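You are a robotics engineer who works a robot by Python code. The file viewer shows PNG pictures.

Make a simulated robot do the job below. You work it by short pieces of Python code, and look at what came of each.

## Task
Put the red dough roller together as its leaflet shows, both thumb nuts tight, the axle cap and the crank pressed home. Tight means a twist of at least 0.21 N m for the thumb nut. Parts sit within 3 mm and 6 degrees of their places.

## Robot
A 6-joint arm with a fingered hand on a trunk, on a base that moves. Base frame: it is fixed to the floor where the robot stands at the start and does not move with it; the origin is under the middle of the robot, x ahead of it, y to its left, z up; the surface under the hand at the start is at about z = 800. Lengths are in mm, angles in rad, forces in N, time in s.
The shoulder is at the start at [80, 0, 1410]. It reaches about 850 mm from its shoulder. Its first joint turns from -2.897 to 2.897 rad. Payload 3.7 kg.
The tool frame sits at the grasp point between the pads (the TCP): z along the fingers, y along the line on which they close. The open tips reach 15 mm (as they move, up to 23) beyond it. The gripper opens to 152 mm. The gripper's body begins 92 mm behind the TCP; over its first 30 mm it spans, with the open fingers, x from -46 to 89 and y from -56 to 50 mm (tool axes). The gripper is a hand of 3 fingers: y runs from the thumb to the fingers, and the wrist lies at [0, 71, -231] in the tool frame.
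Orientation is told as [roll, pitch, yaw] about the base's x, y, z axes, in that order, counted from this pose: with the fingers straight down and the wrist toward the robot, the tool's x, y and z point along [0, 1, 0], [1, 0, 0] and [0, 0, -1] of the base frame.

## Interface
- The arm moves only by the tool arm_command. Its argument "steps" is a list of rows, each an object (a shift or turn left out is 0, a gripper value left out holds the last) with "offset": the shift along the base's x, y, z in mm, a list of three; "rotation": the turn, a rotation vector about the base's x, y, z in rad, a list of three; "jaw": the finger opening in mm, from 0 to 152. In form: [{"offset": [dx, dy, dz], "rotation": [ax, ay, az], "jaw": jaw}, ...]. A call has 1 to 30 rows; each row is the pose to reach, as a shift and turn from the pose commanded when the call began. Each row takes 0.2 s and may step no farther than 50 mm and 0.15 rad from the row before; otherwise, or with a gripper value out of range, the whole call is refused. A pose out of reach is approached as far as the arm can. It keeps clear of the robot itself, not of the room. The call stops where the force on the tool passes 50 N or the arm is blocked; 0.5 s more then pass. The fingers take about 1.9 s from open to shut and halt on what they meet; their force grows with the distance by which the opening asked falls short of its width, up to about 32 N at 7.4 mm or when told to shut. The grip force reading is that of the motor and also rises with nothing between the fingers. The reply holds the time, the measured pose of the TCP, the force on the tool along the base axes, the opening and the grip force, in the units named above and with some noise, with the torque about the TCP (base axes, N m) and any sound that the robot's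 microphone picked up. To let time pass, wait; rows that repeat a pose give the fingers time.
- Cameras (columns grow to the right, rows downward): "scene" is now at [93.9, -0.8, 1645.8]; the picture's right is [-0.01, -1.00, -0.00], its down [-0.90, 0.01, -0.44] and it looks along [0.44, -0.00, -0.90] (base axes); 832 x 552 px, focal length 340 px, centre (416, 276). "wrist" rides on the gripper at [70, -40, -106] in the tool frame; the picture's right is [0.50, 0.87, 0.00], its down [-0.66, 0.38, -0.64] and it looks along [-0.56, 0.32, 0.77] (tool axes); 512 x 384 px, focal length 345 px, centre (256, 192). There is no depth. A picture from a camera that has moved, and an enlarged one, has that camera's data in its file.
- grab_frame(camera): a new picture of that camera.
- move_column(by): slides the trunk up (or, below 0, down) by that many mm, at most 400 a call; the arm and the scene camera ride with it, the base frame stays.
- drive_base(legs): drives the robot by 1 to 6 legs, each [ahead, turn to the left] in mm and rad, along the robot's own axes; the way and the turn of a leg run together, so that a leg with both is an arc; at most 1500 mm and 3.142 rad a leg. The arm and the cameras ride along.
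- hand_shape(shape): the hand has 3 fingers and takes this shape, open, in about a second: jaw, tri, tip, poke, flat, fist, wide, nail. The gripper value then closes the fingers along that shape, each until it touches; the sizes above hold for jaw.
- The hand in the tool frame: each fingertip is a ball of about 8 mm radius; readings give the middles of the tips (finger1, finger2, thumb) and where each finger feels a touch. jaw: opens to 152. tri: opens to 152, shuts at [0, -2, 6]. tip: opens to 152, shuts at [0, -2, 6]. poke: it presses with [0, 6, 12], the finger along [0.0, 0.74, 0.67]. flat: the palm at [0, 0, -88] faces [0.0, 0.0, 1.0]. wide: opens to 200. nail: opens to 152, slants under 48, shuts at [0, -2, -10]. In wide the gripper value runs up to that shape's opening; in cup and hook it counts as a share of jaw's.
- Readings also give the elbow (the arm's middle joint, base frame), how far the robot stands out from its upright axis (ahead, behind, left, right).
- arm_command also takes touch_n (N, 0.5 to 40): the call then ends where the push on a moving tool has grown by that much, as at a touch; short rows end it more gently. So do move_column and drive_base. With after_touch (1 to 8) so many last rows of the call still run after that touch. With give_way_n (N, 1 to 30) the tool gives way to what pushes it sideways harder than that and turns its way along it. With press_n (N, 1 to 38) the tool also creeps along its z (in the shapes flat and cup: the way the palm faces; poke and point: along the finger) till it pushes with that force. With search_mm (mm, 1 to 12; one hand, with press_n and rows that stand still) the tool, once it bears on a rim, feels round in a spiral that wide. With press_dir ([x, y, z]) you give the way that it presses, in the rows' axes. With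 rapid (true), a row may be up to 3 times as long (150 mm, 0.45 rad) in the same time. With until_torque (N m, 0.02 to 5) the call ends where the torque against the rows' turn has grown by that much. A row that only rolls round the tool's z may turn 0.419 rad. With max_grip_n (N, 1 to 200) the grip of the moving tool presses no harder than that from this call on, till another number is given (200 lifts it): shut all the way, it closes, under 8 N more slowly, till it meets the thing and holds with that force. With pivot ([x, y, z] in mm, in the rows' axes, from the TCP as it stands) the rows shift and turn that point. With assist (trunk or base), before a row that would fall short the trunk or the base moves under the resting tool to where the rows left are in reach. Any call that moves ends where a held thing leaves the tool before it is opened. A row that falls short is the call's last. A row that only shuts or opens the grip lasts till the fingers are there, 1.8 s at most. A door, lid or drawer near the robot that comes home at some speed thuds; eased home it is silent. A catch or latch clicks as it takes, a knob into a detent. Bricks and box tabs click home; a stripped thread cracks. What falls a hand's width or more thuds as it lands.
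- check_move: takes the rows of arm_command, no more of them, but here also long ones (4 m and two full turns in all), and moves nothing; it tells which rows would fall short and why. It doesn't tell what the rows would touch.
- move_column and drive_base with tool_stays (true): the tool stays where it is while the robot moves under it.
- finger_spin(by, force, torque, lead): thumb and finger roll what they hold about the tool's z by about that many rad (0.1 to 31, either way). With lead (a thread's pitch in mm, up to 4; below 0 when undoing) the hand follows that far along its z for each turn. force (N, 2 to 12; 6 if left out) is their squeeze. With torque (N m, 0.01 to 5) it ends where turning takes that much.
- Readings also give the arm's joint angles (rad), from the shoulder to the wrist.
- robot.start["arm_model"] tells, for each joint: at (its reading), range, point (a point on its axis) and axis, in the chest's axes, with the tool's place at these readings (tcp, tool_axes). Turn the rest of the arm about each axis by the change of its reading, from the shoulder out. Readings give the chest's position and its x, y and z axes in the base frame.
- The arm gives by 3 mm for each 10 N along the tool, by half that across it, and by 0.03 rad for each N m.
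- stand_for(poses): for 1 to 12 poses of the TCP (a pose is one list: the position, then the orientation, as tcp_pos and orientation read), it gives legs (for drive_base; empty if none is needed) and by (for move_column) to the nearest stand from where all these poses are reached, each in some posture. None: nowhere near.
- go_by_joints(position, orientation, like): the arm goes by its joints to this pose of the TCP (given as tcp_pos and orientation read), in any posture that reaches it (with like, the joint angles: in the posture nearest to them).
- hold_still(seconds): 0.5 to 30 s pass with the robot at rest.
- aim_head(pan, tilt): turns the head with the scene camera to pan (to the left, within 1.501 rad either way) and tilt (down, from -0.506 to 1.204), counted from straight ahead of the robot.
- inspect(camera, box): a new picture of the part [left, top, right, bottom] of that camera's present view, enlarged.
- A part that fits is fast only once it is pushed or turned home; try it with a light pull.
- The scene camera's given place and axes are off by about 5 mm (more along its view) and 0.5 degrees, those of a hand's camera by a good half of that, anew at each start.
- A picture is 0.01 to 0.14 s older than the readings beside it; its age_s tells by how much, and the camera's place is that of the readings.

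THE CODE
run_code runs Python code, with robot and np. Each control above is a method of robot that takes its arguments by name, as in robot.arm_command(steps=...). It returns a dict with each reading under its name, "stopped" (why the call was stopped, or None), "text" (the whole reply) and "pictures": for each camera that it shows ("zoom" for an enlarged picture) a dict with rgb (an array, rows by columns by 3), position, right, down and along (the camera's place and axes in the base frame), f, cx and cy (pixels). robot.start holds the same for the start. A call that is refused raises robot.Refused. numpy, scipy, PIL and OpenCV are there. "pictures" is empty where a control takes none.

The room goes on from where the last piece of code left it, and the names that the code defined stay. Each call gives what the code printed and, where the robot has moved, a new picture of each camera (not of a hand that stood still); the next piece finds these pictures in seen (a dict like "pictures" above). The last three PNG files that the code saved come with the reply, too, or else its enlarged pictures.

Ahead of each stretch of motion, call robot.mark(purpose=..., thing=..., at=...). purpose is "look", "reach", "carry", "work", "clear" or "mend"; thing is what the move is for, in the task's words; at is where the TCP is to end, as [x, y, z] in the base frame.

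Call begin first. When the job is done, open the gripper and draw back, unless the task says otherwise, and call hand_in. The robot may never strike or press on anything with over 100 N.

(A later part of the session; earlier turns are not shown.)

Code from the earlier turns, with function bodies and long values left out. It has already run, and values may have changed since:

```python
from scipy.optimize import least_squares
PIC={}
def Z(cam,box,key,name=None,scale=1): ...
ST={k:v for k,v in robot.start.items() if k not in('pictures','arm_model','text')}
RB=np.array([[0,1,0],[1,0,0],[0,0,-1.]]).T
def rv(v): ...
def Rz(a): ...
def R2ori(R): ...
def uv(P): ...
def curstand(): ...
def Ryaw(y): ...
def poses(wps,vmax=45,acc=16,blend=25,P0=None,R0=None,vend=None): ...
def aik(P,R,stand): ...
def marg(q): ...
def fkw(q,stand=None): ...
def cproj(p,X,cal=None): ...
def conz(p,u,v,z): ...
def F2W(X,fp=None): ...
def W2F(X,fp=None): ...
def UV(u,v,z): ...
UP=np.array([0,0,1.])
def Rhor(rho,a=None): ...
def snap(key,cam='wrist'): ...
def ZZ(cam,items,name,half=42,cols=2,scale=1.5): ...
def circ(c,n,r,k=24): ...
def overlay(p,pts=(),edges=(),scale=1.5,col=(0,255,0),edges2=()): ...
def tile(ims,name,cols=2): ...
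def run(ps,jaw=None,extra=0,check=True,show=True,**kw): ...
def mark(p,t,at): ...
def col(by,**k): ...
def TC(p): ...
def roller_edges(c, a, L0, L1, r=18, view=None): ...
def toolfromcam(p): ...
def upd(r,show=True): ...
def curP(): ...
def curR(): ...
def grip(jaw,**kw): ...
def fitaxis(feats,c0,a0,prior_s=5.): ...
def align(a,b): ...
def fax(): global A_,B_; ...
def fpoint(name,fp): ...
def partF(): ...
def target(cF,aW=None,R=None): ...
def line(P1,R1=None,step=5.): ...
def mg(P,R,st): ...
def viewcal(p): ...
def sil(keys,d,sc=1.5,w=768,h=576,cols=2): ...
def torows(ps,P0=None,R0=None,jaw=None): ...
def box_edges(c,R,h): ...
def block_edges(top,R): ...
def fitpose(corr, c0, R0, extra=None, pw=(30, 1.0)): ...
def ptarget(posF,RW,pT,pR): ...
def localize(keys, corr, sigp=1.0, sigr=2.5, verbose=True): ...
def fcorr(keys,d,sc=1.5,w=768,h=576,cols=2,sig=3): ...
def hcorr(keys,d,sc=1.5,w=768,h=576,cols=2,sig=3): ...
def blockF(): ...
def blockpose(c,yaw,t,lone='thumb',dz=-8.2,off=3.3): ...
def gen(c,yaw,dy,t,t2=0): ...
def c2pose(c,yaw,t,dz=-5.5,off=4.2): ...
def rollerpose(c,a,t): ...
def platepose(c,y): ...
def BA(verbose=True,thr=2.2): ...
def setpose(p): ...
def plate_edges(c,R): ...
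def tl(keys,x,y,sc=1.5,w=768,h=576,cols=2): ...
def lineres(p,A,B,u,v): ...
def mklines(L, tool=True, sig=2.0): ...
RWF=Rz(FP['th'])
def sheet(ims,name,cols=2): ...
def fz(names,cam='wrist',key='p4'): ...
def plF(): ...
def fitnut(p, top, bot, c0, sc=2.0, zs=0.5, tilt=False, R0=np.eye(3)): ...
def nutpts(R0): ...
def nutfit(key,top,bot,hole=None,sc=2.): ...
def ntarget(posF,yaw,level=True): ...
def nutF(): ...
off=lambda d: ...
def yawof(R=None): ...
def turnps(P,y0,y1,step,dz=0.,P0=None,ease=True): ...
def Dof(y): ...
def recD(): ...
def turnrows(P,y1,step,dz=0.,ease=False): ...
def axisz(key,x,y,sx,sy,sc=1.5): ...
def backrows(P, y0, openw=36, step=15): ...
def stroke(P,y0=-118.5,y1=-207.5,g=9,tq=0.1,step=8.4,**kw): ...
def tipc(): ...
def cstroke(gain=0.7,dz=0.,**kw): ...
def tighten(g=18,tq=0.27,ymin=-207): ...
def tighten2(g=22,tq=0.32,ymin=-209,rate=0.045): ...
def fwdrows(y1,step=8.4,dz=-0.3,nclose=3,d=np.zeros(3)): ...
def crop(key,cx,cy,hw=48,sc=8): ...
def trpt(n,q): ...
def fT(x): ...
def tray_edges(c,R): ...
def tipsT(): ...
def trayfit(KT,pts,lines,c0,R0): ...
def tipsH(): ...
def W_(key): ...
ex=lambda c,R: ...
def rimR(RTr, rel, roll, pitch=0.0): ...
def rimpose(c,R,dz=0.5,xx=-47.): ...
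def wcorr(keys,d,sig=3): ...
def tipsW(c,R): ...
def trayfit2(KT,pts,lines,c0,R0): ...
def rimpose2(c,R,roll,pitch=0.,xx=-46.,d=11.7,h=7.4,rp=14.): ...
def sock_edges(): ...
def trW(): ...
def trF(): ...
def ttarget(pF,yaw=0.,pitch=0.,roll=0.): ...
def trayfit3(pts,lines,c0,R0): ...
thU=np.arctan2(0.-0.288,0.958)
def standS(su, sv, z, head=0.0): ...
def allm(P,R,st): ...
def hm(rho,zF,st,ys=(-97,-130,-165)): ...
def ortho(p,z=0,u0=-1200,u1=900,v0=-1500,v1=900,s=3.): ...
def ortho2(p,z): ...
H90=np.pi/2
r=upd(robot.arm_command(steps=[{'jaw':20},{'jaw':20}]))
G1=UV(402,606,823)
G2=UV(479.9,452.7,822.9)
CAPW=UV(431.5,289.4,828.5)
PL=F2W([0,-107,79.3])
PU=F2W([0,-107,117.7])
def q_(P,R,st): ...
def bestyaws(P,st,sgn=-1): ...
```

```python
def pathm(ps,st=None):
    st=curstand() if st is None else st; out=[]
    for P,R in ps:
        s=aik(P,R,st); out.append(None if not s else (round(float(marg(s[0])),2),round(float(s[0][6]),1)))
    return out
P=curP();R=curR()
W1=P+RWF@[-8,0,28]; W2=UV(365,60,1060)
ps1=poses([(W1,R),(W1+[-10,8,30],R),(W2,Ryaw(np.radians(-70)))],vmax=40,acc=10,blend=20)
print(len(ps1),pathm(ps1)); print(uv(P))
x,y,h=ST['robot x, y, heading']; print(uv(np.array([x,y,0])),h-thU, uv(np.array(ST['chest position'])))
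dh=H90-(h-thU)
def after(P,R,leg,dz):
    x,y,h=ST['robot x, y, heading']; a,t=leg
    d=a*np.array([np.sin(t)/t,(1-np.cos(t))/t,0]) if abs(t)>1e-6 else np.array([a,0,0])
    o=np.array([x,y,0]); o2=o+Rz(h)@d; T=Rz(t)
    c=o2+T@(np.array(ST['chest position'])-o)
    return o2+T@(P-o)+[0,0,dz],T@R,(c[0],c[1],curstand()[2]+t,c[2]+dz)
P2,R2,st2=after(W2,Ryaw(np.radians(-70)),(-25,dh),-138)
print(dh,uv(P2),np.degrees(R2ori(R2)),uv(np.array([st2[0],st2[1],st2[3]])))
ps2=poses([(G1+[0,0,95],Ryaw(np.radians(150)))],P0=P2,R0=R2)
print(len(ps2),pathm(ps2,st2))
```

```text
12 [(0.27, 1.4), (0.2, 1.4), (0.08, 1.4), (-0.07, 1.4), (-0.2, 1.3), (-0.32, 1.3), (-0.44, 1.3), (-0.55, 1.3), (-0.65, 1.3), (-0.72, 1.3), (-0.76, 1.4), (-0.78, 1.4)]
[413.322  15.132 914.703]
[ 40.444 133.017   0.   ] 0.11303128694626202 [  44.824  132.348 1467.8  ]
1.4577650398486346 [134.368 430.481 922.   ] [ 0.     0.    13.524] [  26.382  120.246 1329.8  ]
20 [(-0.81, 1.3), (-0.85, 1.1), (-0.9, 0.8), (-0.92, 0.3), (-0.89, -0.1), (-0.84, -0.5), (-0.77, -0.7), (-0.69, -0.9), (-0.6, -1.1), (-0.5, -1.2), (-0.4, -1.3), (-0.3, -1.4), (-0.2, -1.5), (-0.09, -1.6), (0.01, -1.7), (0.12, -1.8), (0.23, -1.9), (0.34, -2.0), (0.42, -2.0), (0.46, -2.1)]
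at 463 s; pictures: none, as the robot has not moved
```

```python
def qof(P,R,st=None):
    st=curstand() if st is None else st; return aik(P,R,st)[0]
def jway(qa,qb,st=None,n=12):
    st=curstand() if st is None else st
    return [fkw(qa+(qb-qa)*k/n,st)[:2] for k in range(1,n+1)]
P=curP();R=curR(); q0=qof(P,R); print(q0.round(2), fkw(q0)[0]-P)
W1=P+RWF@[-6,2,30]; qa=qof(W1,R); print(qa.round(2))
for qb in ([0.3,0.05,0,2.05,0.1,-1.7,0.6],[0.3,0.1,0,2.0,0.1,-1.65,0.6],[0.3,0.05,0,2.1,0.1,-1.75,0.6]):
    Pb,Rb,_=fkw(np.array(qb)); print(uv(Pb).round(),np.degrees(R2ori(Rb)).round())
qb=np.array([0.3,0.05,0,2.1,0.1,-1.75,0.6])
wp=[(W1,R)]+jway(qa,qb)
ps1=poses(wp,vmax=40,acc=10,blend=15)
print(len(ps1),pathm(ps1)); print([W2F(p).round().tolist() for p,_ in ps1])
P2,R2,st2=after(*ps1[-1],(-25,dh),-128); print(uv(P2))
qh=qof(G1+[0,0,90],Ryaw(np.radians(150)),st2); print(qh.round(2))
ps2=poses(jway(qof(P2,R2,st2),qh,st2),P0=P2,R0=R2)
print(len(ps2),pathm(ps2,st2)); print([uv(p).round().tolist() for p,_ in ps2])
```

```text
[ 0.51 -0.08  0.    1.89  0.37 -1.71  1.36] [ 0.176 -0.059  0.064]
[ 0.51 -0.09  0.    2.01  0.38 -1.81  1.4 ]
[ 566.   26. 1053.] [ 29. -53. -81.]
[ 591.   21. 1064.] [ 33. -54. -85.]
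[ 561.   27. 1065.] [ 29. -53. -81.]
13 [(0.27, 1.4), (0.21, 1.4), (0.2, 1.3), (0.21, 1.2), (0.21, 1.2), (0.22, 1.1), (0.23, 1.0), (0.23, 0.9), (0.24, 0.8), (0.25, 0.7), (0.25, 0.7), (0.26, 0.6), (0.26, 0.6)]
[[-75.0, 72.0, 115.0], [-76.0, 73.0, 133.0], [-63.0, 72.0, 144.0], [-45.0, 71.0, 155.0], [-28.0, 72.0, 166.0], [-11.0, 75.0, 178.0], [6.0, 78.0, 191.0], [22.0, 83.0, 205.0], [37.0, 90.0, 219.0], [51.0, 97.0, 234.0], [61.0, 103.0, 245.0], [67.0, 108.0, 252.0], [70.0, 110.0, 256.0]]
[189.181 621.468 936.956]
[ 0.63  0.76  0.    1.06 -0.64 -1.51 -2.03]
21 [(0.26, 0.5), (0.27, 0.4), (0.28, 0.3), (0.3, 0.1), (0.31, 0.0), (0.32, -0.1), (0.34, -0.3), (0.35, -0.4), (0.36, -0.6), (0.37, -0.7), (0.38, -0.8), (0.4, -1.0), (0.41, -1.1), (0.42, -1.2), (0.43, -1.4), (0.45, -1.5), (0.46, -1.6), (0.47, -1.8), (0.48, -1.9), (0.49, -2.0), (0.5, -2.0)]
[[193.0, 627.0, 937.0], [202.0, 639.0, 938.0], [213.0, 654.0, 939.0], [223.0, 667.0, 938.0], [233.0, 678.0, 937.0], [242.0, 688.0, 935.0], [252.0, 695.0, 932.0], [261.0, 701.0, 929.0], [271.0, 704.0, 925.0], [280.0, 705.0, 920.0], [290.0, 704.0, 916.0], [301.0, 701.0, 912.0], [312.0, 696.0, 908.0], [323.0, 688.0, 905.0], [335.0, 679.0, 902.0], [348.0, 667.0, 902.0], [361.0, 654.0, 902.0], [374.0, 640.0, 904.0], [388.0, 624.0, 908.0], [397.0, 612.0, 911.0], [402.0, 606.0, 913.0]]
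at 463 s; pictures: none, as the robot has not moved
```

```python
P=curP();R=curR()
W1=P+RWF@[-5,2,28]; W2=P+RWF@[-8,10,55]
rad=(W2-np.array(ST['chest position'])); rad[2]=0; rad/=np.linalg.norm(rad)
R2=rv(np.cross(UP,rad)*-0.12)@R
ps1=poses([(W1,R),(W2,R2)],vmax=25,acc=8,blend=10)
print(pathm(ps1),R[:,2],R2[:,2])
mark('clear','tray',W2)
r=run(ps1)
s=snap('tr_s','scene'); w=snap('tr_w','wrist')
Z('scene',[480,270,600,370],'tr_z','z.png')
```

```text
[(0.27, 1.4), (0.23, 1.4), (0.22, 1.4), (0.24, 1.4), (0.25, 1.4)] [ 0.003 -0.392 -0.92 ] [ 0.094 -0.451 -0.888]
t 464.1 stop: None | P [396.1 -90.4 969.8] ori [ 0.317 -0.363 -2.119] F [-0.5, 0.1, -0.4] T [0.01, -0.02, 0.04] w 21.2 gf 0.1
    {"joints allow a turn about the tool's z of": [1.047, -0.349]}
at 464 s; pictures: scene, wrist, z.png
```

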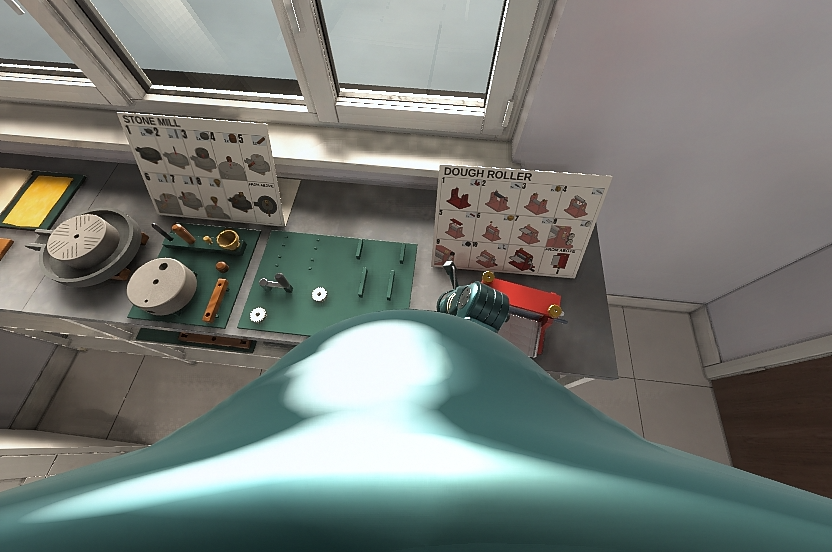

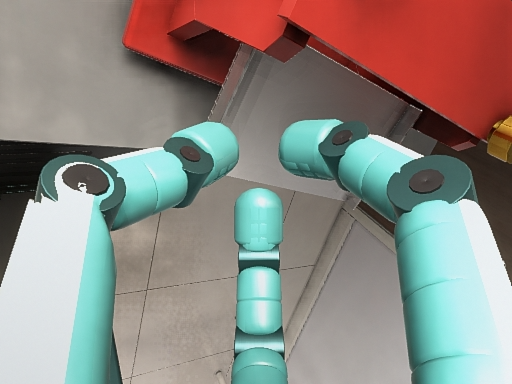

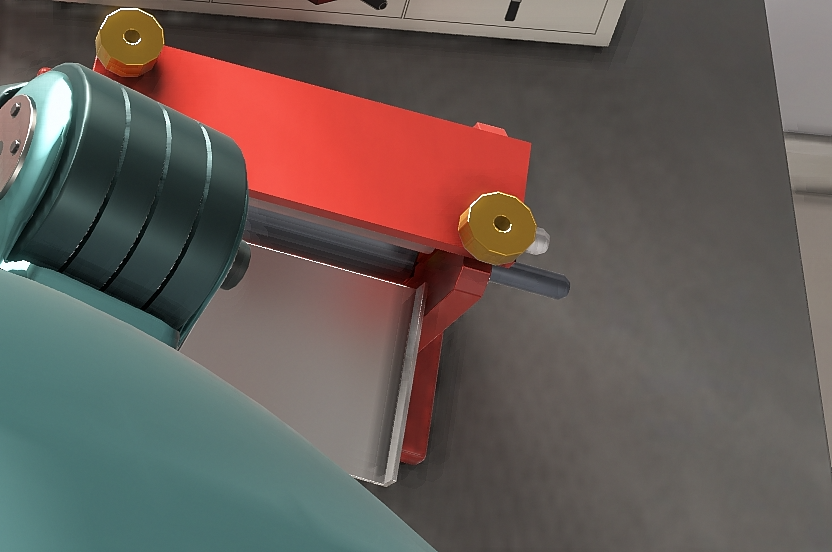

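```python
mark('reach','gear',G1+[0,0,4])
r=upd(robot.drive_base(legs=[[-28,float(dh)]]))
def where():
    x,y,h=ST['robot x, y, heading']; st=curstand(); c=np.array(ST['chest position'])
    sh=c+79.93*np.array([np.cos(st[2]),np.sin(st[2]),0])
    print('base uv',uv(np.array([x,y,0]))[:2].round(1),'head',round(h-thU,3),'chest head',round(st[2]-thU,3),'shoulder',uv(sh).round(1),'TCP',uv(curP()).round(1),'out',ST['stands out'])
where(); print(ST['joint angles'])
```

```text
t 467.9 stop: None | P [300.2 390.6 969.1] ori [ 0.316 -0.362 -0.669] F [-0.4, 0.6, -0.3] T [0.03, -0.02, 0.0] w 21.2 gf 0.1
base uv [ 28.3 114.6] head 1.561 chest head 1.559 shoulder [  27.7  193.5 1467.2] TCP [175.1 460.6 969.1] out [433.0, 268.0, 304.0, 304.0]
[0.49, -0.164, 0.0, 2.147, 0.386, -1.759, 1.4]
at 468 s; pictures: scene, wrist
```

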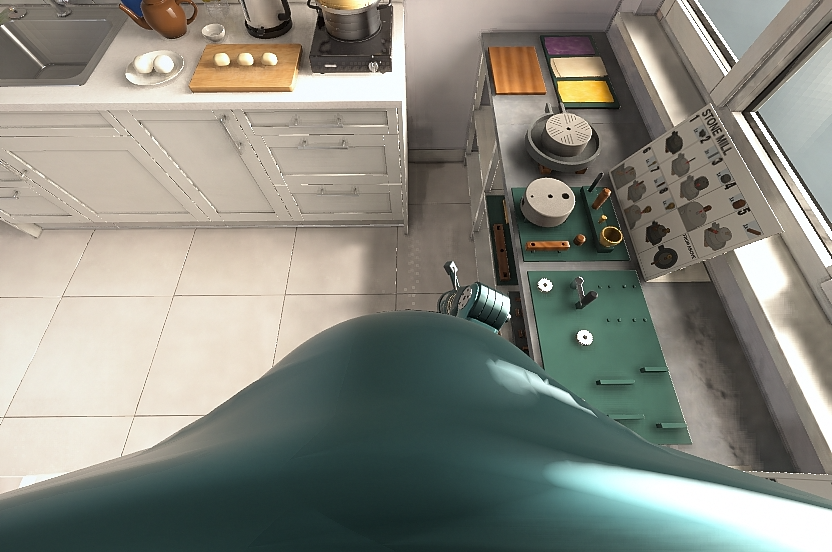

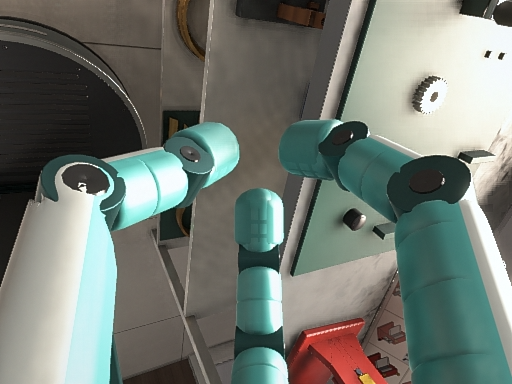

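```python
s=snap('g_s','scene'); w=snap('g_w','wrist')
print(ZZ('scene',{'g1s':(560,290),'g2s':(585,338)},'a.png',half=45,cols=2,scale=1))
print(ZZ('wrist',{'g2w':(430,95),'capw':(355,218)},'b.png',half=42,cols=2,scale=1.5))
print(cproj(s,np.array([G1,G2])), cproj(w,np.array([G2,CAPW])))
```

```text
(832, 552)
(768, 576)
[[544.844 283.974]
 [584.58  336.242]] [[435.975  95.584]
 [361.597 221.997]]
at 468 s; pictures: a.png, b.png
```

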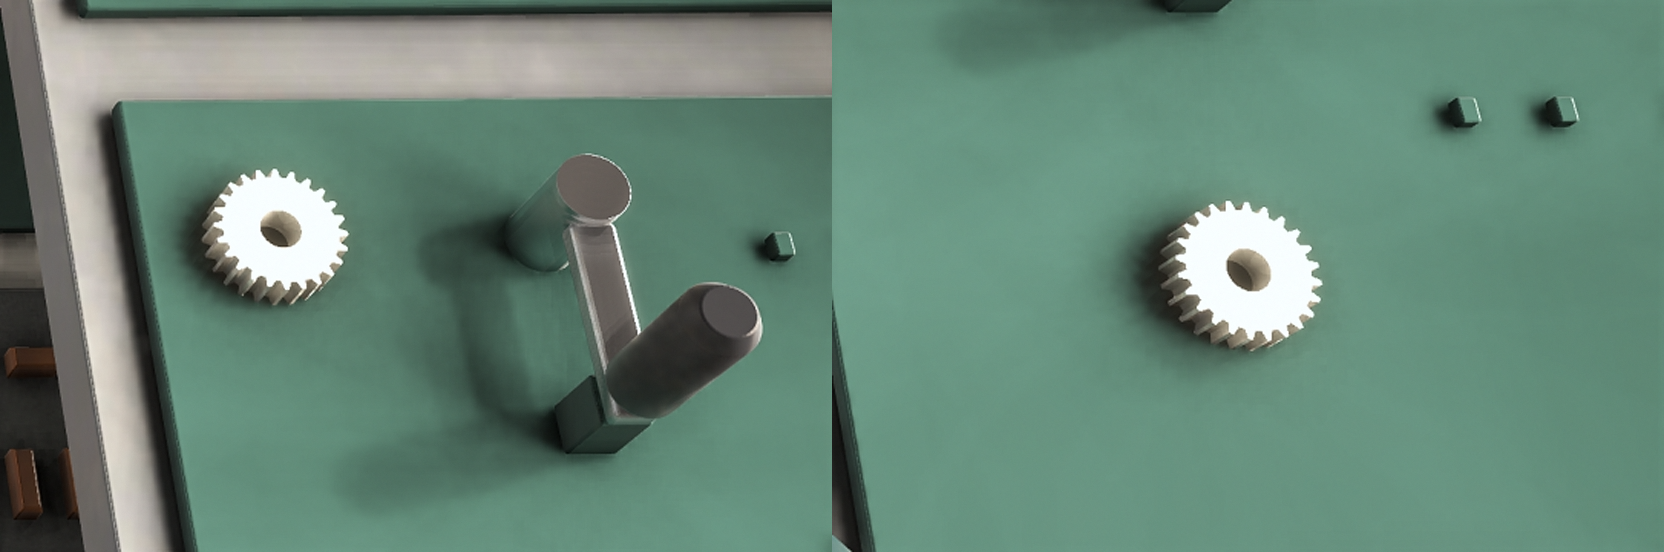

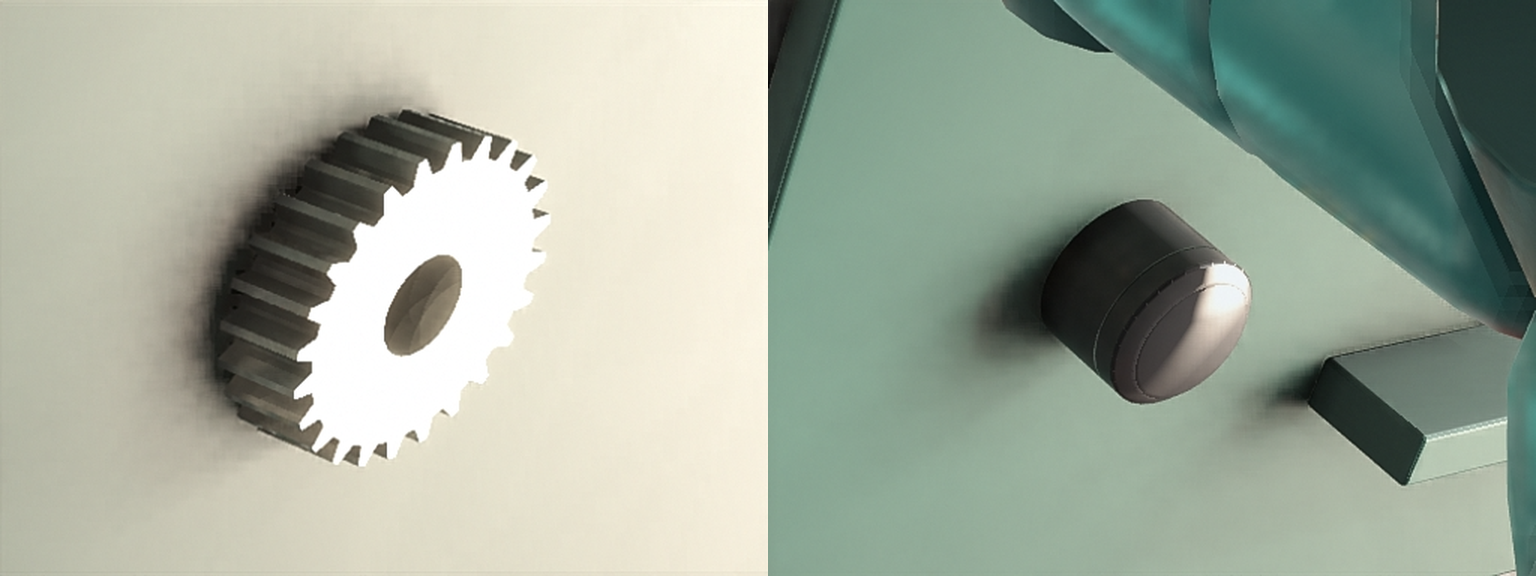

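```python
G1=conz(PIC['g1s'],281,229,822.8); G2=conz(PIC['g2s'],1248.5-832,270,822.8)
print(uv(G1),uv(G2),uv(conz(PIC['g2w'],423/1.5,305/1.5,822.8)))
st=curstand(); dzc=1340-st[3]
Rg=Ryaw(np.radians(150)); H=G1+[0,0,55-dzc]
qh=qof(H,Rg); print(qh.round(2))
ps=poses(jway(qof(curP(),curR()),qh)[:-1]+[(H,Rg)])
print(len(ps),pathm(ps)); print([uv(p).round().tolist() for p,_ in ps])
mark('reach','gear',G1+[0,0,4])
r=run(ps,jaw=(2,60))
r=col(dzc); where()
w=snap('g1h','wrist'); print(cproj(w,G1))
```

```text
[403.246 603.636 822.8  ] [480.878 450.033 822.8  ] [478.373 451.492 822.8  ]
[ 0.61  0.76  0.    0.9  -0.65 -1.4  -1.94]
27 [(0.25, 1.4), (0.26, 1.3), (0.27, 1.1), (0.29, 1.0), (0.31, 0.8), (0.32, 0.7), (0.34, 0.5), (0.35, 0.4), (0.37, 0.3), (0.38, 0.1), (0.4, -0.0), (0.41, -0.1), (0.43, -0.3), (0.44, -0.4), (0.45, -0.5), (0.47, -0.7), (0.48, -0.8), (0.49, -0.9), (0.51, -1.1), (0.52, -1.2), (0.54, -1.3), (0.55, -1.4), (0.56, -1.6), (0.58, -1.7), (0.59, -1.8), (0.6, -1.9), (0.61, -1.9)]
[[182.0, 468.0, 969.0], [196.0, 482.0, 970.0], [216.0, 501.0, 971.0], [232.0, 520.0, 974.0], [248.0, 539.0, 976.0], [261.0, 557.0, 979.0], [273.0, 573.0, 982.0], [284.0, 589.0, 985.0], [293.0, 604.0, 987.0], [300.0, 617.0, 988.0], [307.0, 629.0, 990.0], [313.0, 639.0, 990.0], [318.0, 649.0, 990.0], [323.0, 655.0, 989.0], [327.0, 661.0, 988.0], [332.0, 664.0, 987.0], [336.0, 665.0, 986.0], [341.0, 664.0, 985.0], [347.0, 662.0, 984.0], [353.0, 658.0, 984.0], [359.0, 652.0, 984.0], [366.0, 645.0, 986.0], [375.0, 636.0, 989.0], [383.0, 627.0, 992.0], [393.0, 616.0, 998.0], [400.0, 608.0, 1003.0], [403.0, 604.0, 1005.0]]
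Traceback (most recent call last):
  File "code202", line 9, in <module>
    r=run(ps,jaw=(2,60))
  File "code24", line 7, in run
    if not t.startswith('every row'): raise RuntimeError(t)
                                      ^^^^^^^^^^^^^^^^^^^^^
RuntimeError: would fall short: row 26, 27 (row 26: joint 6 at its end (1 is at the shoulder); short by 1.0 mm and 1.309 rad; another posture of the arm reaches the last pose; with assist the robot looks for a place from which the rows are in reach)
fingertips at the last pose, as now bent (base frame): [[546.0, 452.0, 998.0], [562.0, 479.0, 998.0], [577.0, 452.0, 998.0]]
at 468 s; pictures: scene, wrist
```

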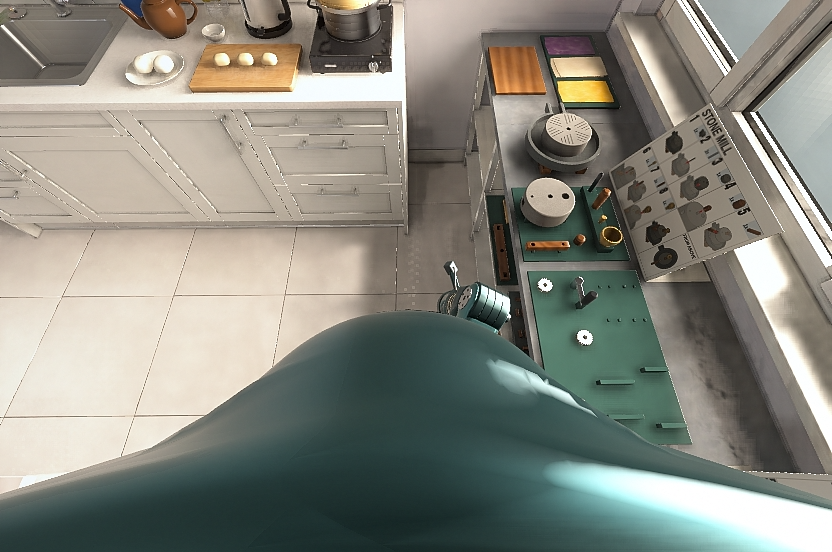

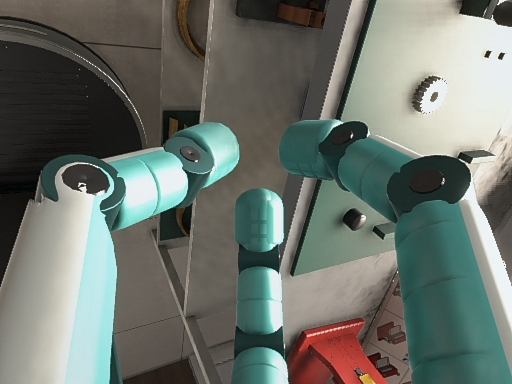

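```python
_torows_old=torows
def torows(ps,P0=None,R0=None,jaw=None):
    rows=_torows_old(ps,P0,R0,jaw); prev=np.zeros(3)
    for r_ in rows:
        w=np.array(r_['rotation']); n=np.linalg.norm(w)
        if n>1e-6:
            w2=w*(n-2*np.pi)/n
            if np.linalg.norm(w2-prev)<np.linalg.norm(w-prev): w=w2
        r_['rotation']=[float(x) for x in w]; prev=w
    return rows
rows=torows(ps,jaw=(2,60)); print(np.linalg.norm(np.diff([r_['rotation'] for r_ in rows],axis=0),axis=1).round(3))
print(robot.check_move(steps=rows)['text'])
```

```text
[0.097 0.136 0.136 0.136 0.136 0.136 0.136 0.136 0.136 0.137 0.137 0.137 0.138 0.138 0.139 0.14  0.141 0.142 0.144 0.146 0.149 0.152 0.155 0.16  0.115 0.058]
every row is in reach
fingertips at the last pose, as now bent (base frame): [[546.0, 452.0, 998.0], [562.0, 479.0, 998.0], [577.0, 452.0, 998.0]]
at 468 s; pictures: scene, wrist
```

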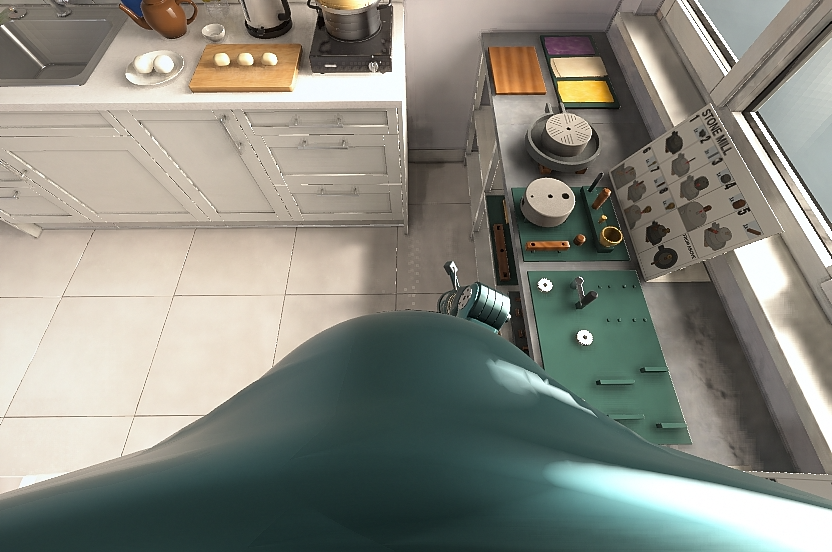

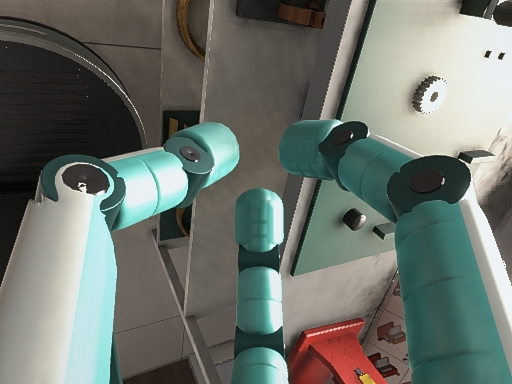

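```python
ps=poses(jway(qof(curP(),curR()),qh)[:-1]+[(H,Rg)],vmax=42,acc=18)
rows=torows(ps); print(len(ps),np.linalg.norm(np.diff([r_['rotation'] for r_ in rows],axis=0),axis=1).max())
mark('reach','gear',G1+[0,0,4])
r=run(ps,jaw=(2,60))
if r['stopped'] is None:
    r=col(dzc); where()
    w=snap('g1h','wrist'); print(cproj(w,G1))
```

```text
29 0.14537137194788044
t 474.1 stop: None | P [ 562.6  462.3 1006.6] ori [ 0.    -0.     2.618] F [0.6, 0.3, 0.6] T [0.0, 0.01, 0.03] w 60.6 gf 0.0
    {"joints allow a turn about the tool's z of": [0.349, -0.873]}
t 476.3 stop: None | P [563.1 462.6 879.5] ori [-0.001  0.001  2.618] F [0.3, -0.2, -0.4] T [-0.02, 0.0, -0.04] w 60.6 gf 0.1
base uv [ 28.3 114.5] head 1.561 chest head 1.559 shoulder [  28.4  193.6 1341. ] TCP [406.2 605.4 879.5] out [570.0, 268.0, 304.0, 451.0]
[[264.594 108.675]]
at 476 s; pictures: scene, wrist
```

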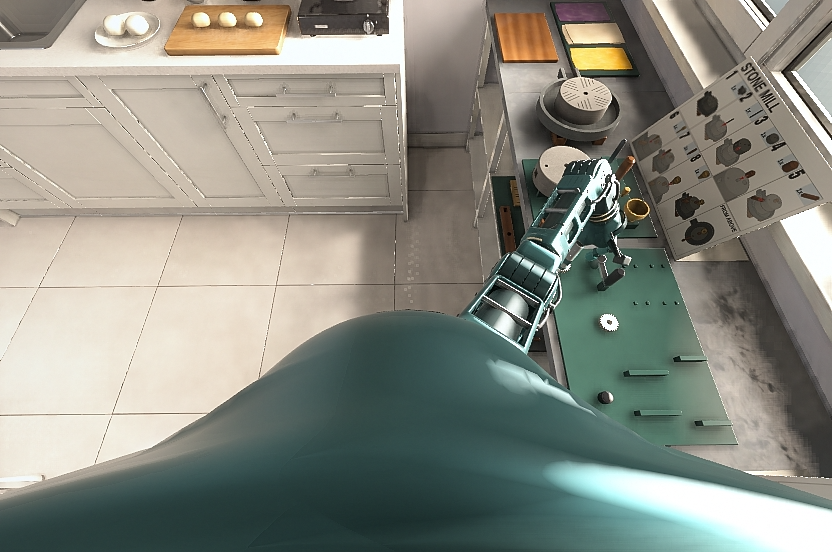

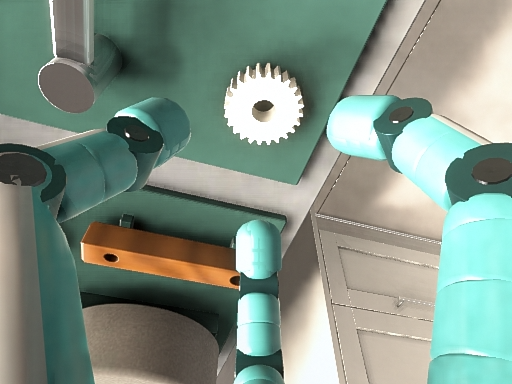

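```python
print(ZZ('wrist',{'g1z':(264,105),'crz':(80,60)},'b.png',half=64,cols=2,scale=1.5))
print(ST['fingertips'])
```

```text
(768, 576)
[[32.8, 19.1, 6.8], [-32.8, 19.2, 6.3], [0.2, -38.0, 5.9]]
at 476 s; pictures: b.png
```

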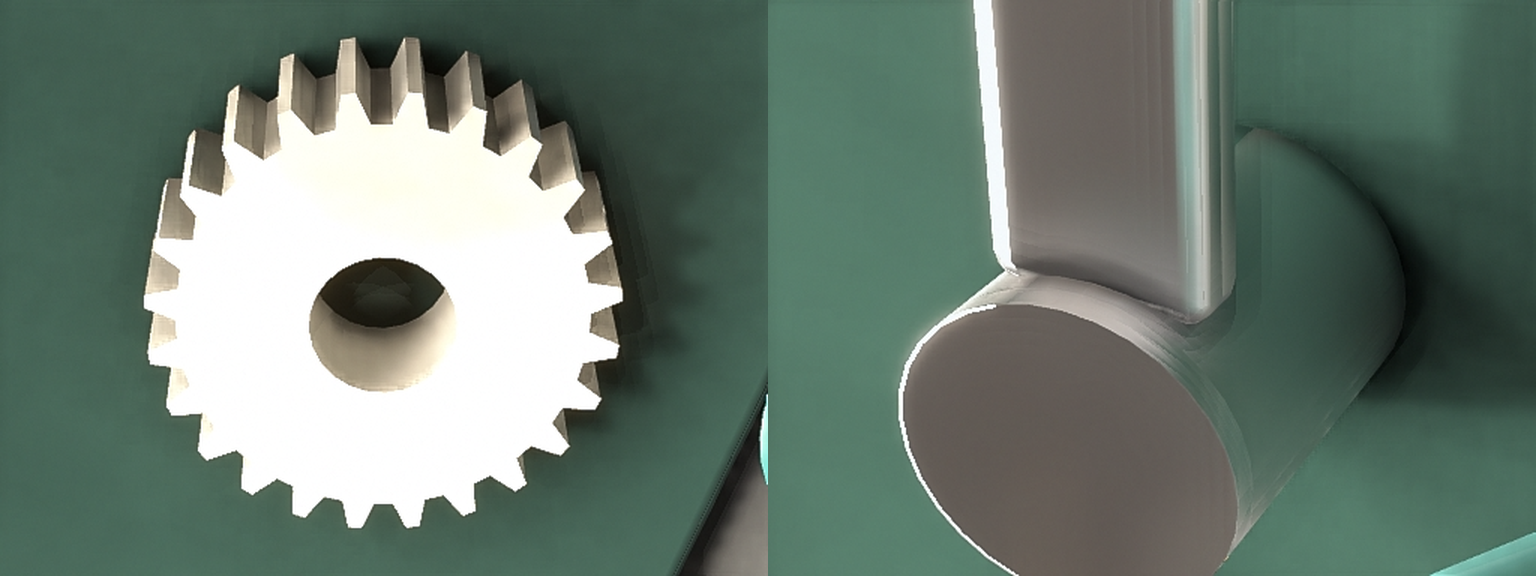

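```python
tips=[(350,94),(411,94),(479,112),(538,143),(580,186),(609,238),(622,293),(619,352),(599,404),(566,450),(521,487),(467,513),(412,527),(356,526),(299,514),(246,489),(202,453),(168,408),(149,357),(145,302),(157,246),(183,193),(226,148),(285,113)]
bots={0:(348,38),1:(412,38),2:(474,53),3:(526,84),23:(288,55),22:(234,88)}
p=PIC['g1z']
Q=np.array([conz(p,x/1.5,y/1.5,822.8) for x,y in tips]); c=Q.mean(0); d=Q-c
print(c,np.linalg.norm(d,axis=1).round(2)); ang=np.unwrap(np.arctan2(d[:,1],d[:,0])); print(np.degrees(np.diff(ang)).round(1))
def f(x):
    cx,cy,ph,ra,t=x; res=[]
    for i,(u,v) in enumerate(tips):
        a=ph-i*np.pi/12; res+=list(cproj(p,[cx+ra*np.cos(a),cy+ra*np.sin(a),822.8])[0]*1.5-[u,v])
    for i,(u,v) in bots.items():
        a=ph-i*np.pi/12; res+=list(cproj(p,[cx+ra*np.cos(a),cy+ra*np.sin(a),822.8-t])[0]*1.5-[u,v])
    return res
s=least_squares(f,[c[0],c[1],ang[0],20.5,12]); print(s.x,np.std(s.fun))
hole=[conz(p,x/1.5,y/1.5,822.8) for x,y in [(309,325),(455,325),(383,258),(382,391)]]; print([np.linalg.norm(h-np.r_[s.x[:2],822.8]).round(2) for h in hole])
root=[conz(p,x/1.5,y/1.5,822.8) for x,y in [(381,124),(384,504),(178,277),(588,272)]]; print([np.linalg.norm(h-np.r_[s.x[:2],822.8]).round(2) for h in root])
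G1=np.r_[s.x[:2],822.8]; print(curR().T@(G1-curP()), 'phase in tool deg', np.degrees(np.arctan2(*(curR().T@[np.cos(s.x[2]),np.sin(s.x[2]),0])[[1,0]]))%15)
print('hub top',uv(conz(PIC['crz'],(1068-768)/1.5,452/1.5,849.9)))
```

```text
[560.159 463.366 822.8  ] [20.57 20.46 20.33 20.51 20.48 20.54 20.63 20.76 20.7  20.67 20.57 20.48 20.59 20.39 20.39 20.42 20.45 20.59 20.59 20.54 20.47 20.58 20.52 20.49]
[-13.7 -16.  -15.6 -14.5 -14.9 -14.6 -15.5 -14.6 -14.8 -15.2 -15.6 -14.7 -14.6 -15.3 -15.5 -15.2 -15.1 -14.5 -14.6 -14.8 -14.7 -14.9 -15.9]
[560.158 463.378  -1.425  20.542  12.363] 1.361239269064484
[np.float64(6.37), np.float64(6.24), np.float64(6.34), np.float64(6.23)]
[np.float64(17.92), np.float64(17.88), np.float64(18.06), np.float64(18.06)]
[ 0.874  2.968 56.71 ] phase in tool deg 6.642923072956286
hub top [489.218 605.049 849.9  ]
at 476 s; pictures: none, as the robot has not moved
```

```python
Pg=G1+[0,0,2.8]
ps=poses([(Pg+[0,0,20],Rg),(Pg,Rg)],vmax=22,acc=10,vend=3,blend=10)
r=run(ps,jaw=(0,50))
w=snap('g1d','wrist'); print(ST['fingertips'],r.get('touch'))
Z('wrist',[160,80,360,230],'g1dz','b.png')
```

```text
t 477.8 stop: None | P [559.3 462.6 825. ] ori [-0.001  0.001  2.618] F [0.3, -1.3, 0.2] T [0.0, 0.02, 0.01] w 50.4 gf 0.1
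    {"joints allow a turn about the tool's z of": [0.175, -0.873]}
[[29.3, 16.4, 5.7], [-28.7, 17.5, 5.8], [0.4, -33.3, 6.0]] None
at 478 s; pictures: scene, wrist, b.png
```

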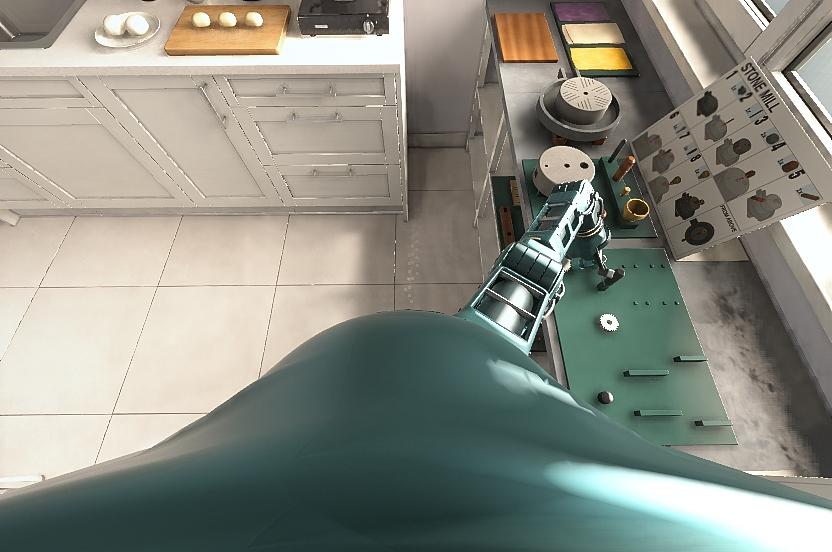

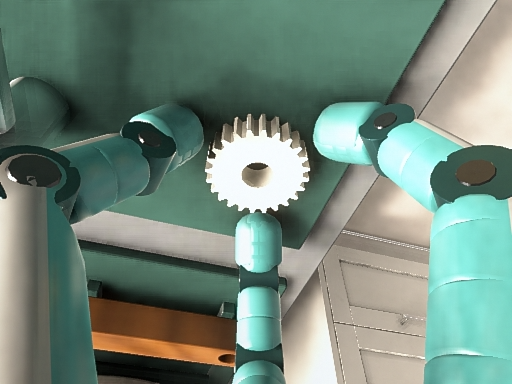

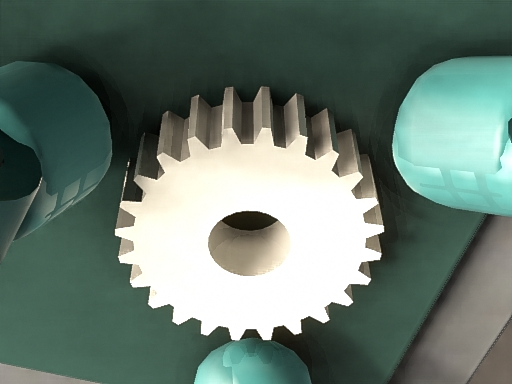

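```python
from scipy import ndimage as ndi
def gear_outline(ra=20.5,rf=18.0,wt=1.25,wr=3.0,sub=3):
    pts=[]
    for i in range(24):
        a=i*np.pi/12; e=np.array([np.cos(a),np.sin(a)]); n=np.array([-e[1],e[0]]); rr=np.sqrt(rf**2-wr**2/4)
        pts+=[e*rr-n*wr/2,e*ra-n*wt/2,e*ra+n*wt/2,e*rr+n*wr/2]
    pts=np.array(pts); nx=np.roll(pts,-1,0)
    return pts,np.concatenate([pts+(nx-pts)*(k+0.5)/sub for k in range(sub)])
GO,GS=gear_outline(); HS=6.3*np.c_[np.cos(np.arange(48)*np.pi/24),np.sin(np.arange(48)*np.pi/24)]
def gear_edges(c,R,th=12.3):
    # c: centre of the face toward the hand, R[:,2] into the gear
    P=[c+R@np.r_[q,0] for q in GO]; E=list(zip(P,P[1:]+P[:1]))+circ(c,R[:,2],6.3,32)
    return E
def fitgear(p,c0,R0,thr=225,mask=None,pw=(3,0.05),cal=None):
    g=p['rgb'].astype(float).min(2); m=(g>thr) if mask is None else mask
    m=ndi.binary_opening(m,iterations=1)
    sd=ndi.distance_transform_edt(~m)-ndi.distance_transform_edt(m); sd=ndi.gaussian_filter(sd-0.5*np.sign(sd),0.7)
    X=np.c_[np.r_[GS,HS],np.zeros(len(GS)+len(HS))]
    def un(x): return c0+x[:3],rv(x[3:6])@R0
    def f(x):
        c,R=un(x); q=cproj(p,c+X@R.T,cal)
        return np.r_[ndi.map_coordinates(sd,[q[:,1]-0.5,q[:,0]-0.5],order=1,mode='nearest')+x[6],x[:3]/pw[0],x[3:5]/pw[1],x[5]/0.3,x[6]]
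    best=None
    for ph in np.radians([0,4,8,12]):
        w0=R0[:,2]*ph
        s=least_squares(f,np.r_[0,0,0,w0,0],x_scale=[1,1,1,.03,.03,.03,1],loss='soft_l1',f_scale=0.7)
        if best is None or s.cost<best.cost: best=s
    print('gear fit med res',np.median(np.abs(best.fun[:-7])).round(2),'cost',round(best.cost,1),'bias',best.x[6].round(2))
    return un(best.x)
def phase(R): return np.degrees(np.arctan2(R[1,0],R[0,0]))%15
p=TC(PIC['g1dz']); c,Rq=fitgear(p,curR().T@(G1-curP()),np.eye(3)); print(c.round(2),Rq[:,2].round(3),phase(Rq))
r=upd(robot.arm_command(steps=[{'jaw':0}]*3,max_grip_n=12)); print(ST['fingertips'],r.get('touch'))
p=TC(Z('wrist',[190,105,326,225],'g1g')); c,Rq=fitgear(p,c,Rq); print(c.round(2),Rq[:,2].round(3),phase(Rq))
overlay(p,edges=gear_edges(c,Rq),scale=2).save('b.png')
```

```text
gear fit med res 3.17 cost 868.2 bias 1.19
[-3.34  2.14  3.75] [ 0.085 -0.155  0.984] 8.07874091138318
t 479.4 stop: None | P [559.  462.2 824.6] ori [-0.001  0.001  2.618] F [-0.5, -0.9, -1.0] T [-0.01, 0.0, 0.0] w 34.6 gf 12.3
    {'mean force': [-0.32, 0.09, 0.59], 'touch': [[17.1, 9.0, 5.6], [-16.3, 10.7, 6.3], [-1.3, -18.1, 6.3]], "joints allow a turn about the tool's z of": [0.175, -0.873]}
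[[21.0, 11.8, 4.8], [-20.6, 11.4, 5.3], [0.3, -23.7, 5.5]] [[17.1, 9.0, 5.6], [-16.3, 10.7, 6.3], [-1.3, -18.1, 6.3]]
gear fit med res 5.42 cost 1700.4 bias 0.55
[-13.76  14.54  16.26] [ 0.148 -0.442  0.885] 8.295707361614923
at 479 s; pictures: scene, wrist, b.png
```

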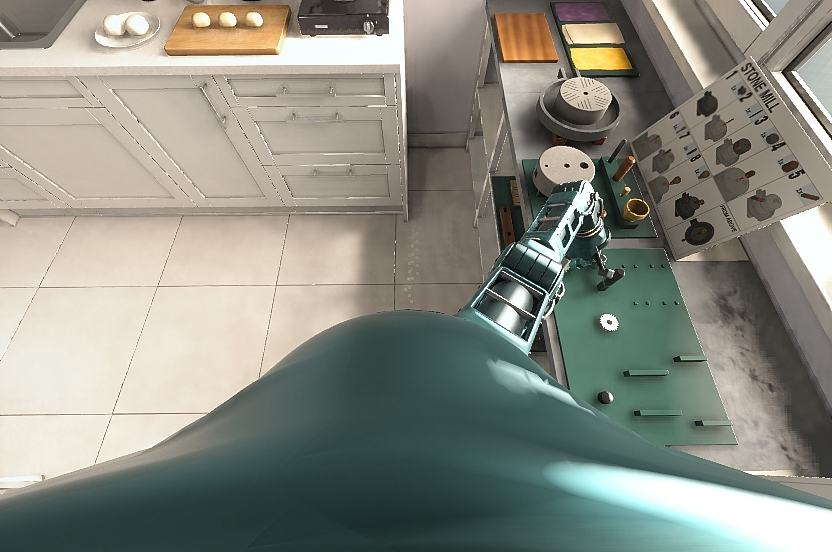

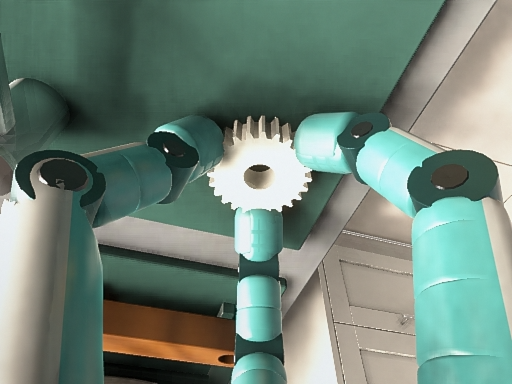

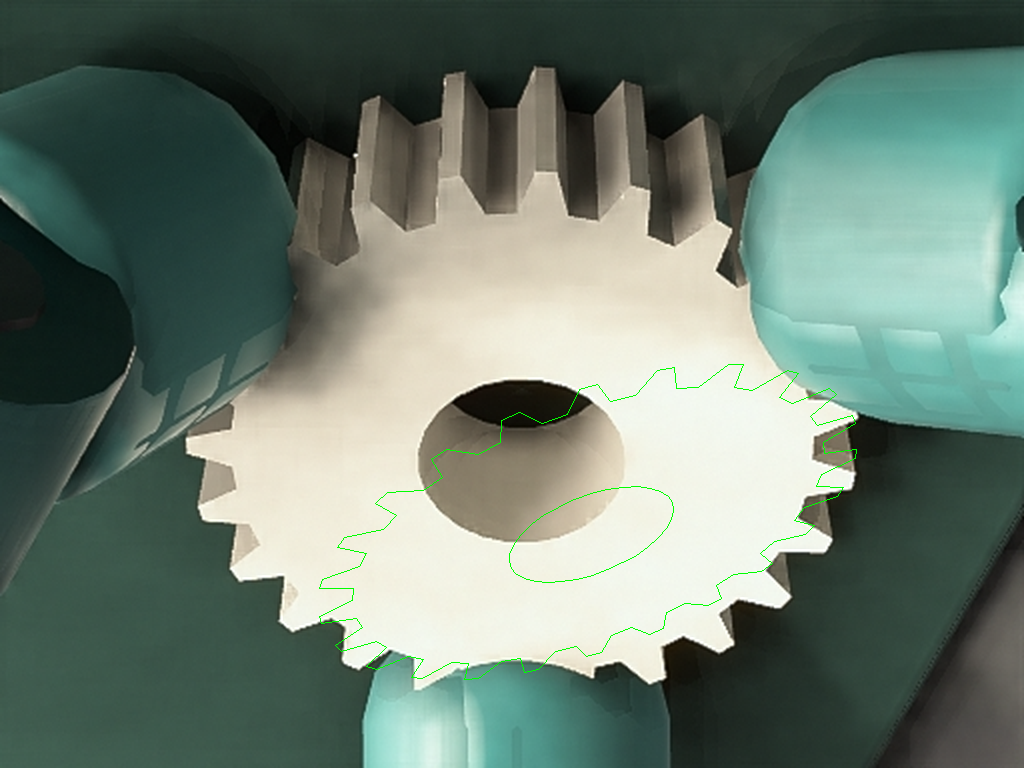

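```python
def edgefit(p,A,B,c0,R0,dof=(1,1,1,1,1,1),pw=(3,0.05,0.3),rng=(12,8,5,3,3),teal=True,minG=4,cal=None,verbose=True):
    # A,B: local end points of short edge pieces; fits the pose to the strongest nearby edges
    im=p['rgb'].astype(float); ch=[ndi.gaussian_filter(im[...,k],0.9) for k in range(3)]
    bad=ndi.binary_dilation((im[...,1]-im[...,0]>14)&(im[...,2]-im[...,0]>12)&(im[...,1]-im[...,2]<0.45*(im[...,1]-im[...,0])),iterations=3) if teal else np.zeros(im.shape[:2],bool)
    x=np.zeros(6); dof=np.array(dof,float); H_,W_=bad.shape
    def un(x): x=x*dof; return c0+x[:3],R0@rv(x[3:])
    for k in rng:
        c,R=un(x); a=cproj(p,c+A@R.T,cal); b=cproj(p,c+B@R.T,cal); m=(a+b)/2; t=b-a; t/=np.linalg.norm(t,axis=1)[:,None]+1e-9; n=np.c_[-t[:,1],t[:,0]]
        ss=np.arange(-k-1,k+1.01,0.25); Q=m[:,None]+ss[None,:,None]*n[:,None]
        g=np.sqrt(sum(np.gradient(ndi.map_coordinates(c_,[Q[...,1]-.5,Q[...,0]-.5],order=1,mode='nearest'),0.25,axis=1)**2 for c_ in ch)/3)
        j=(g*np.exp(-0.5*(ss/k)**2)).argmax(1); gg=g[np.arange(len(j)),j]; T=m+ss[j][:,None]*n
        ins=(m[:,0]>3)&(m[:,0]<W_-3)&(m[:,1]>3)&(m[:,1]<H_-3)
        ok=ins&(gg>minG)&~bad[np.clip(m[:,1].astype(int),0,H_-1),np.clip(m[:,0].astype(int),0,W_-1)]
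        def f(x):
            c,R=un(x); q=cproj(p,c+((A+B)/2)[ok]@R.T,cal)
            return np.r_[((q-T[ok])*n[ok]).sum(1),x[:3]/pw[0],x[3:5]/pw[1],x[5]/pw[2]]
        s=least_squares(f,x,x_scale=[1,1,1,.03,.03,.03],loss='soft_l1',f_scale=0.7); x=s.x
    med=np.median(np.abs(s.fun[:-6]))
    if verbose: print('edgefit n',ok.sum(),'med',med.round(2))
    c,R=un(x); return c,R,med
_o=np.c_[GO,np.zeros(len(GO))]; _n=np.roll(_o,-1,0); _h=np.c_[HS,np.zeros(48)]
GA=np.r_[_o,(_o+_n)/2,_h,_h]; GB=np.r_[(_o+_n)/2,_n,np.roll(_h,-1,0),np.roll(_h,-1,0)]
def fitgear(p,c0,R0,**k):
    o=[edgefit(p,GA,GB,c0,R0@Rz(np.radians(ph)),verbose=False,**k) for ph in (0,3.75,7.5,11.25)]
    c,R,m=min(o,key=lambda t:t[2]); print('med',[round(float(t[2]),2) for t in o],'c',c.round(2),'axis',R[:,2].round(3),'phase',phase(R).round(1)); return c,R
c,Rq=fitgear(TC(PIC['g1dz']),np.array([0,0.,2.2]),np.eye(3))
p=TC(PIC['g1g']); c,Rq=fitgear(p,c,np.eye(3))
overlay(p,edges=gear_edges(c,Rq),scale=2).save('b.png')
```

```text
med [0.4, 0.25, 0.25, 0.25] c [ 0.09 -0.45  1.02] axis [ 0.003 -0.001  1.   ] phase 6.7
med [0.48, 0.48, 0.48, 0.27] c [0.23 0.45 0.23] axis [-0.003  0.009  1.   ] phase 11.1
at 479 s; pictures: b.png
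```

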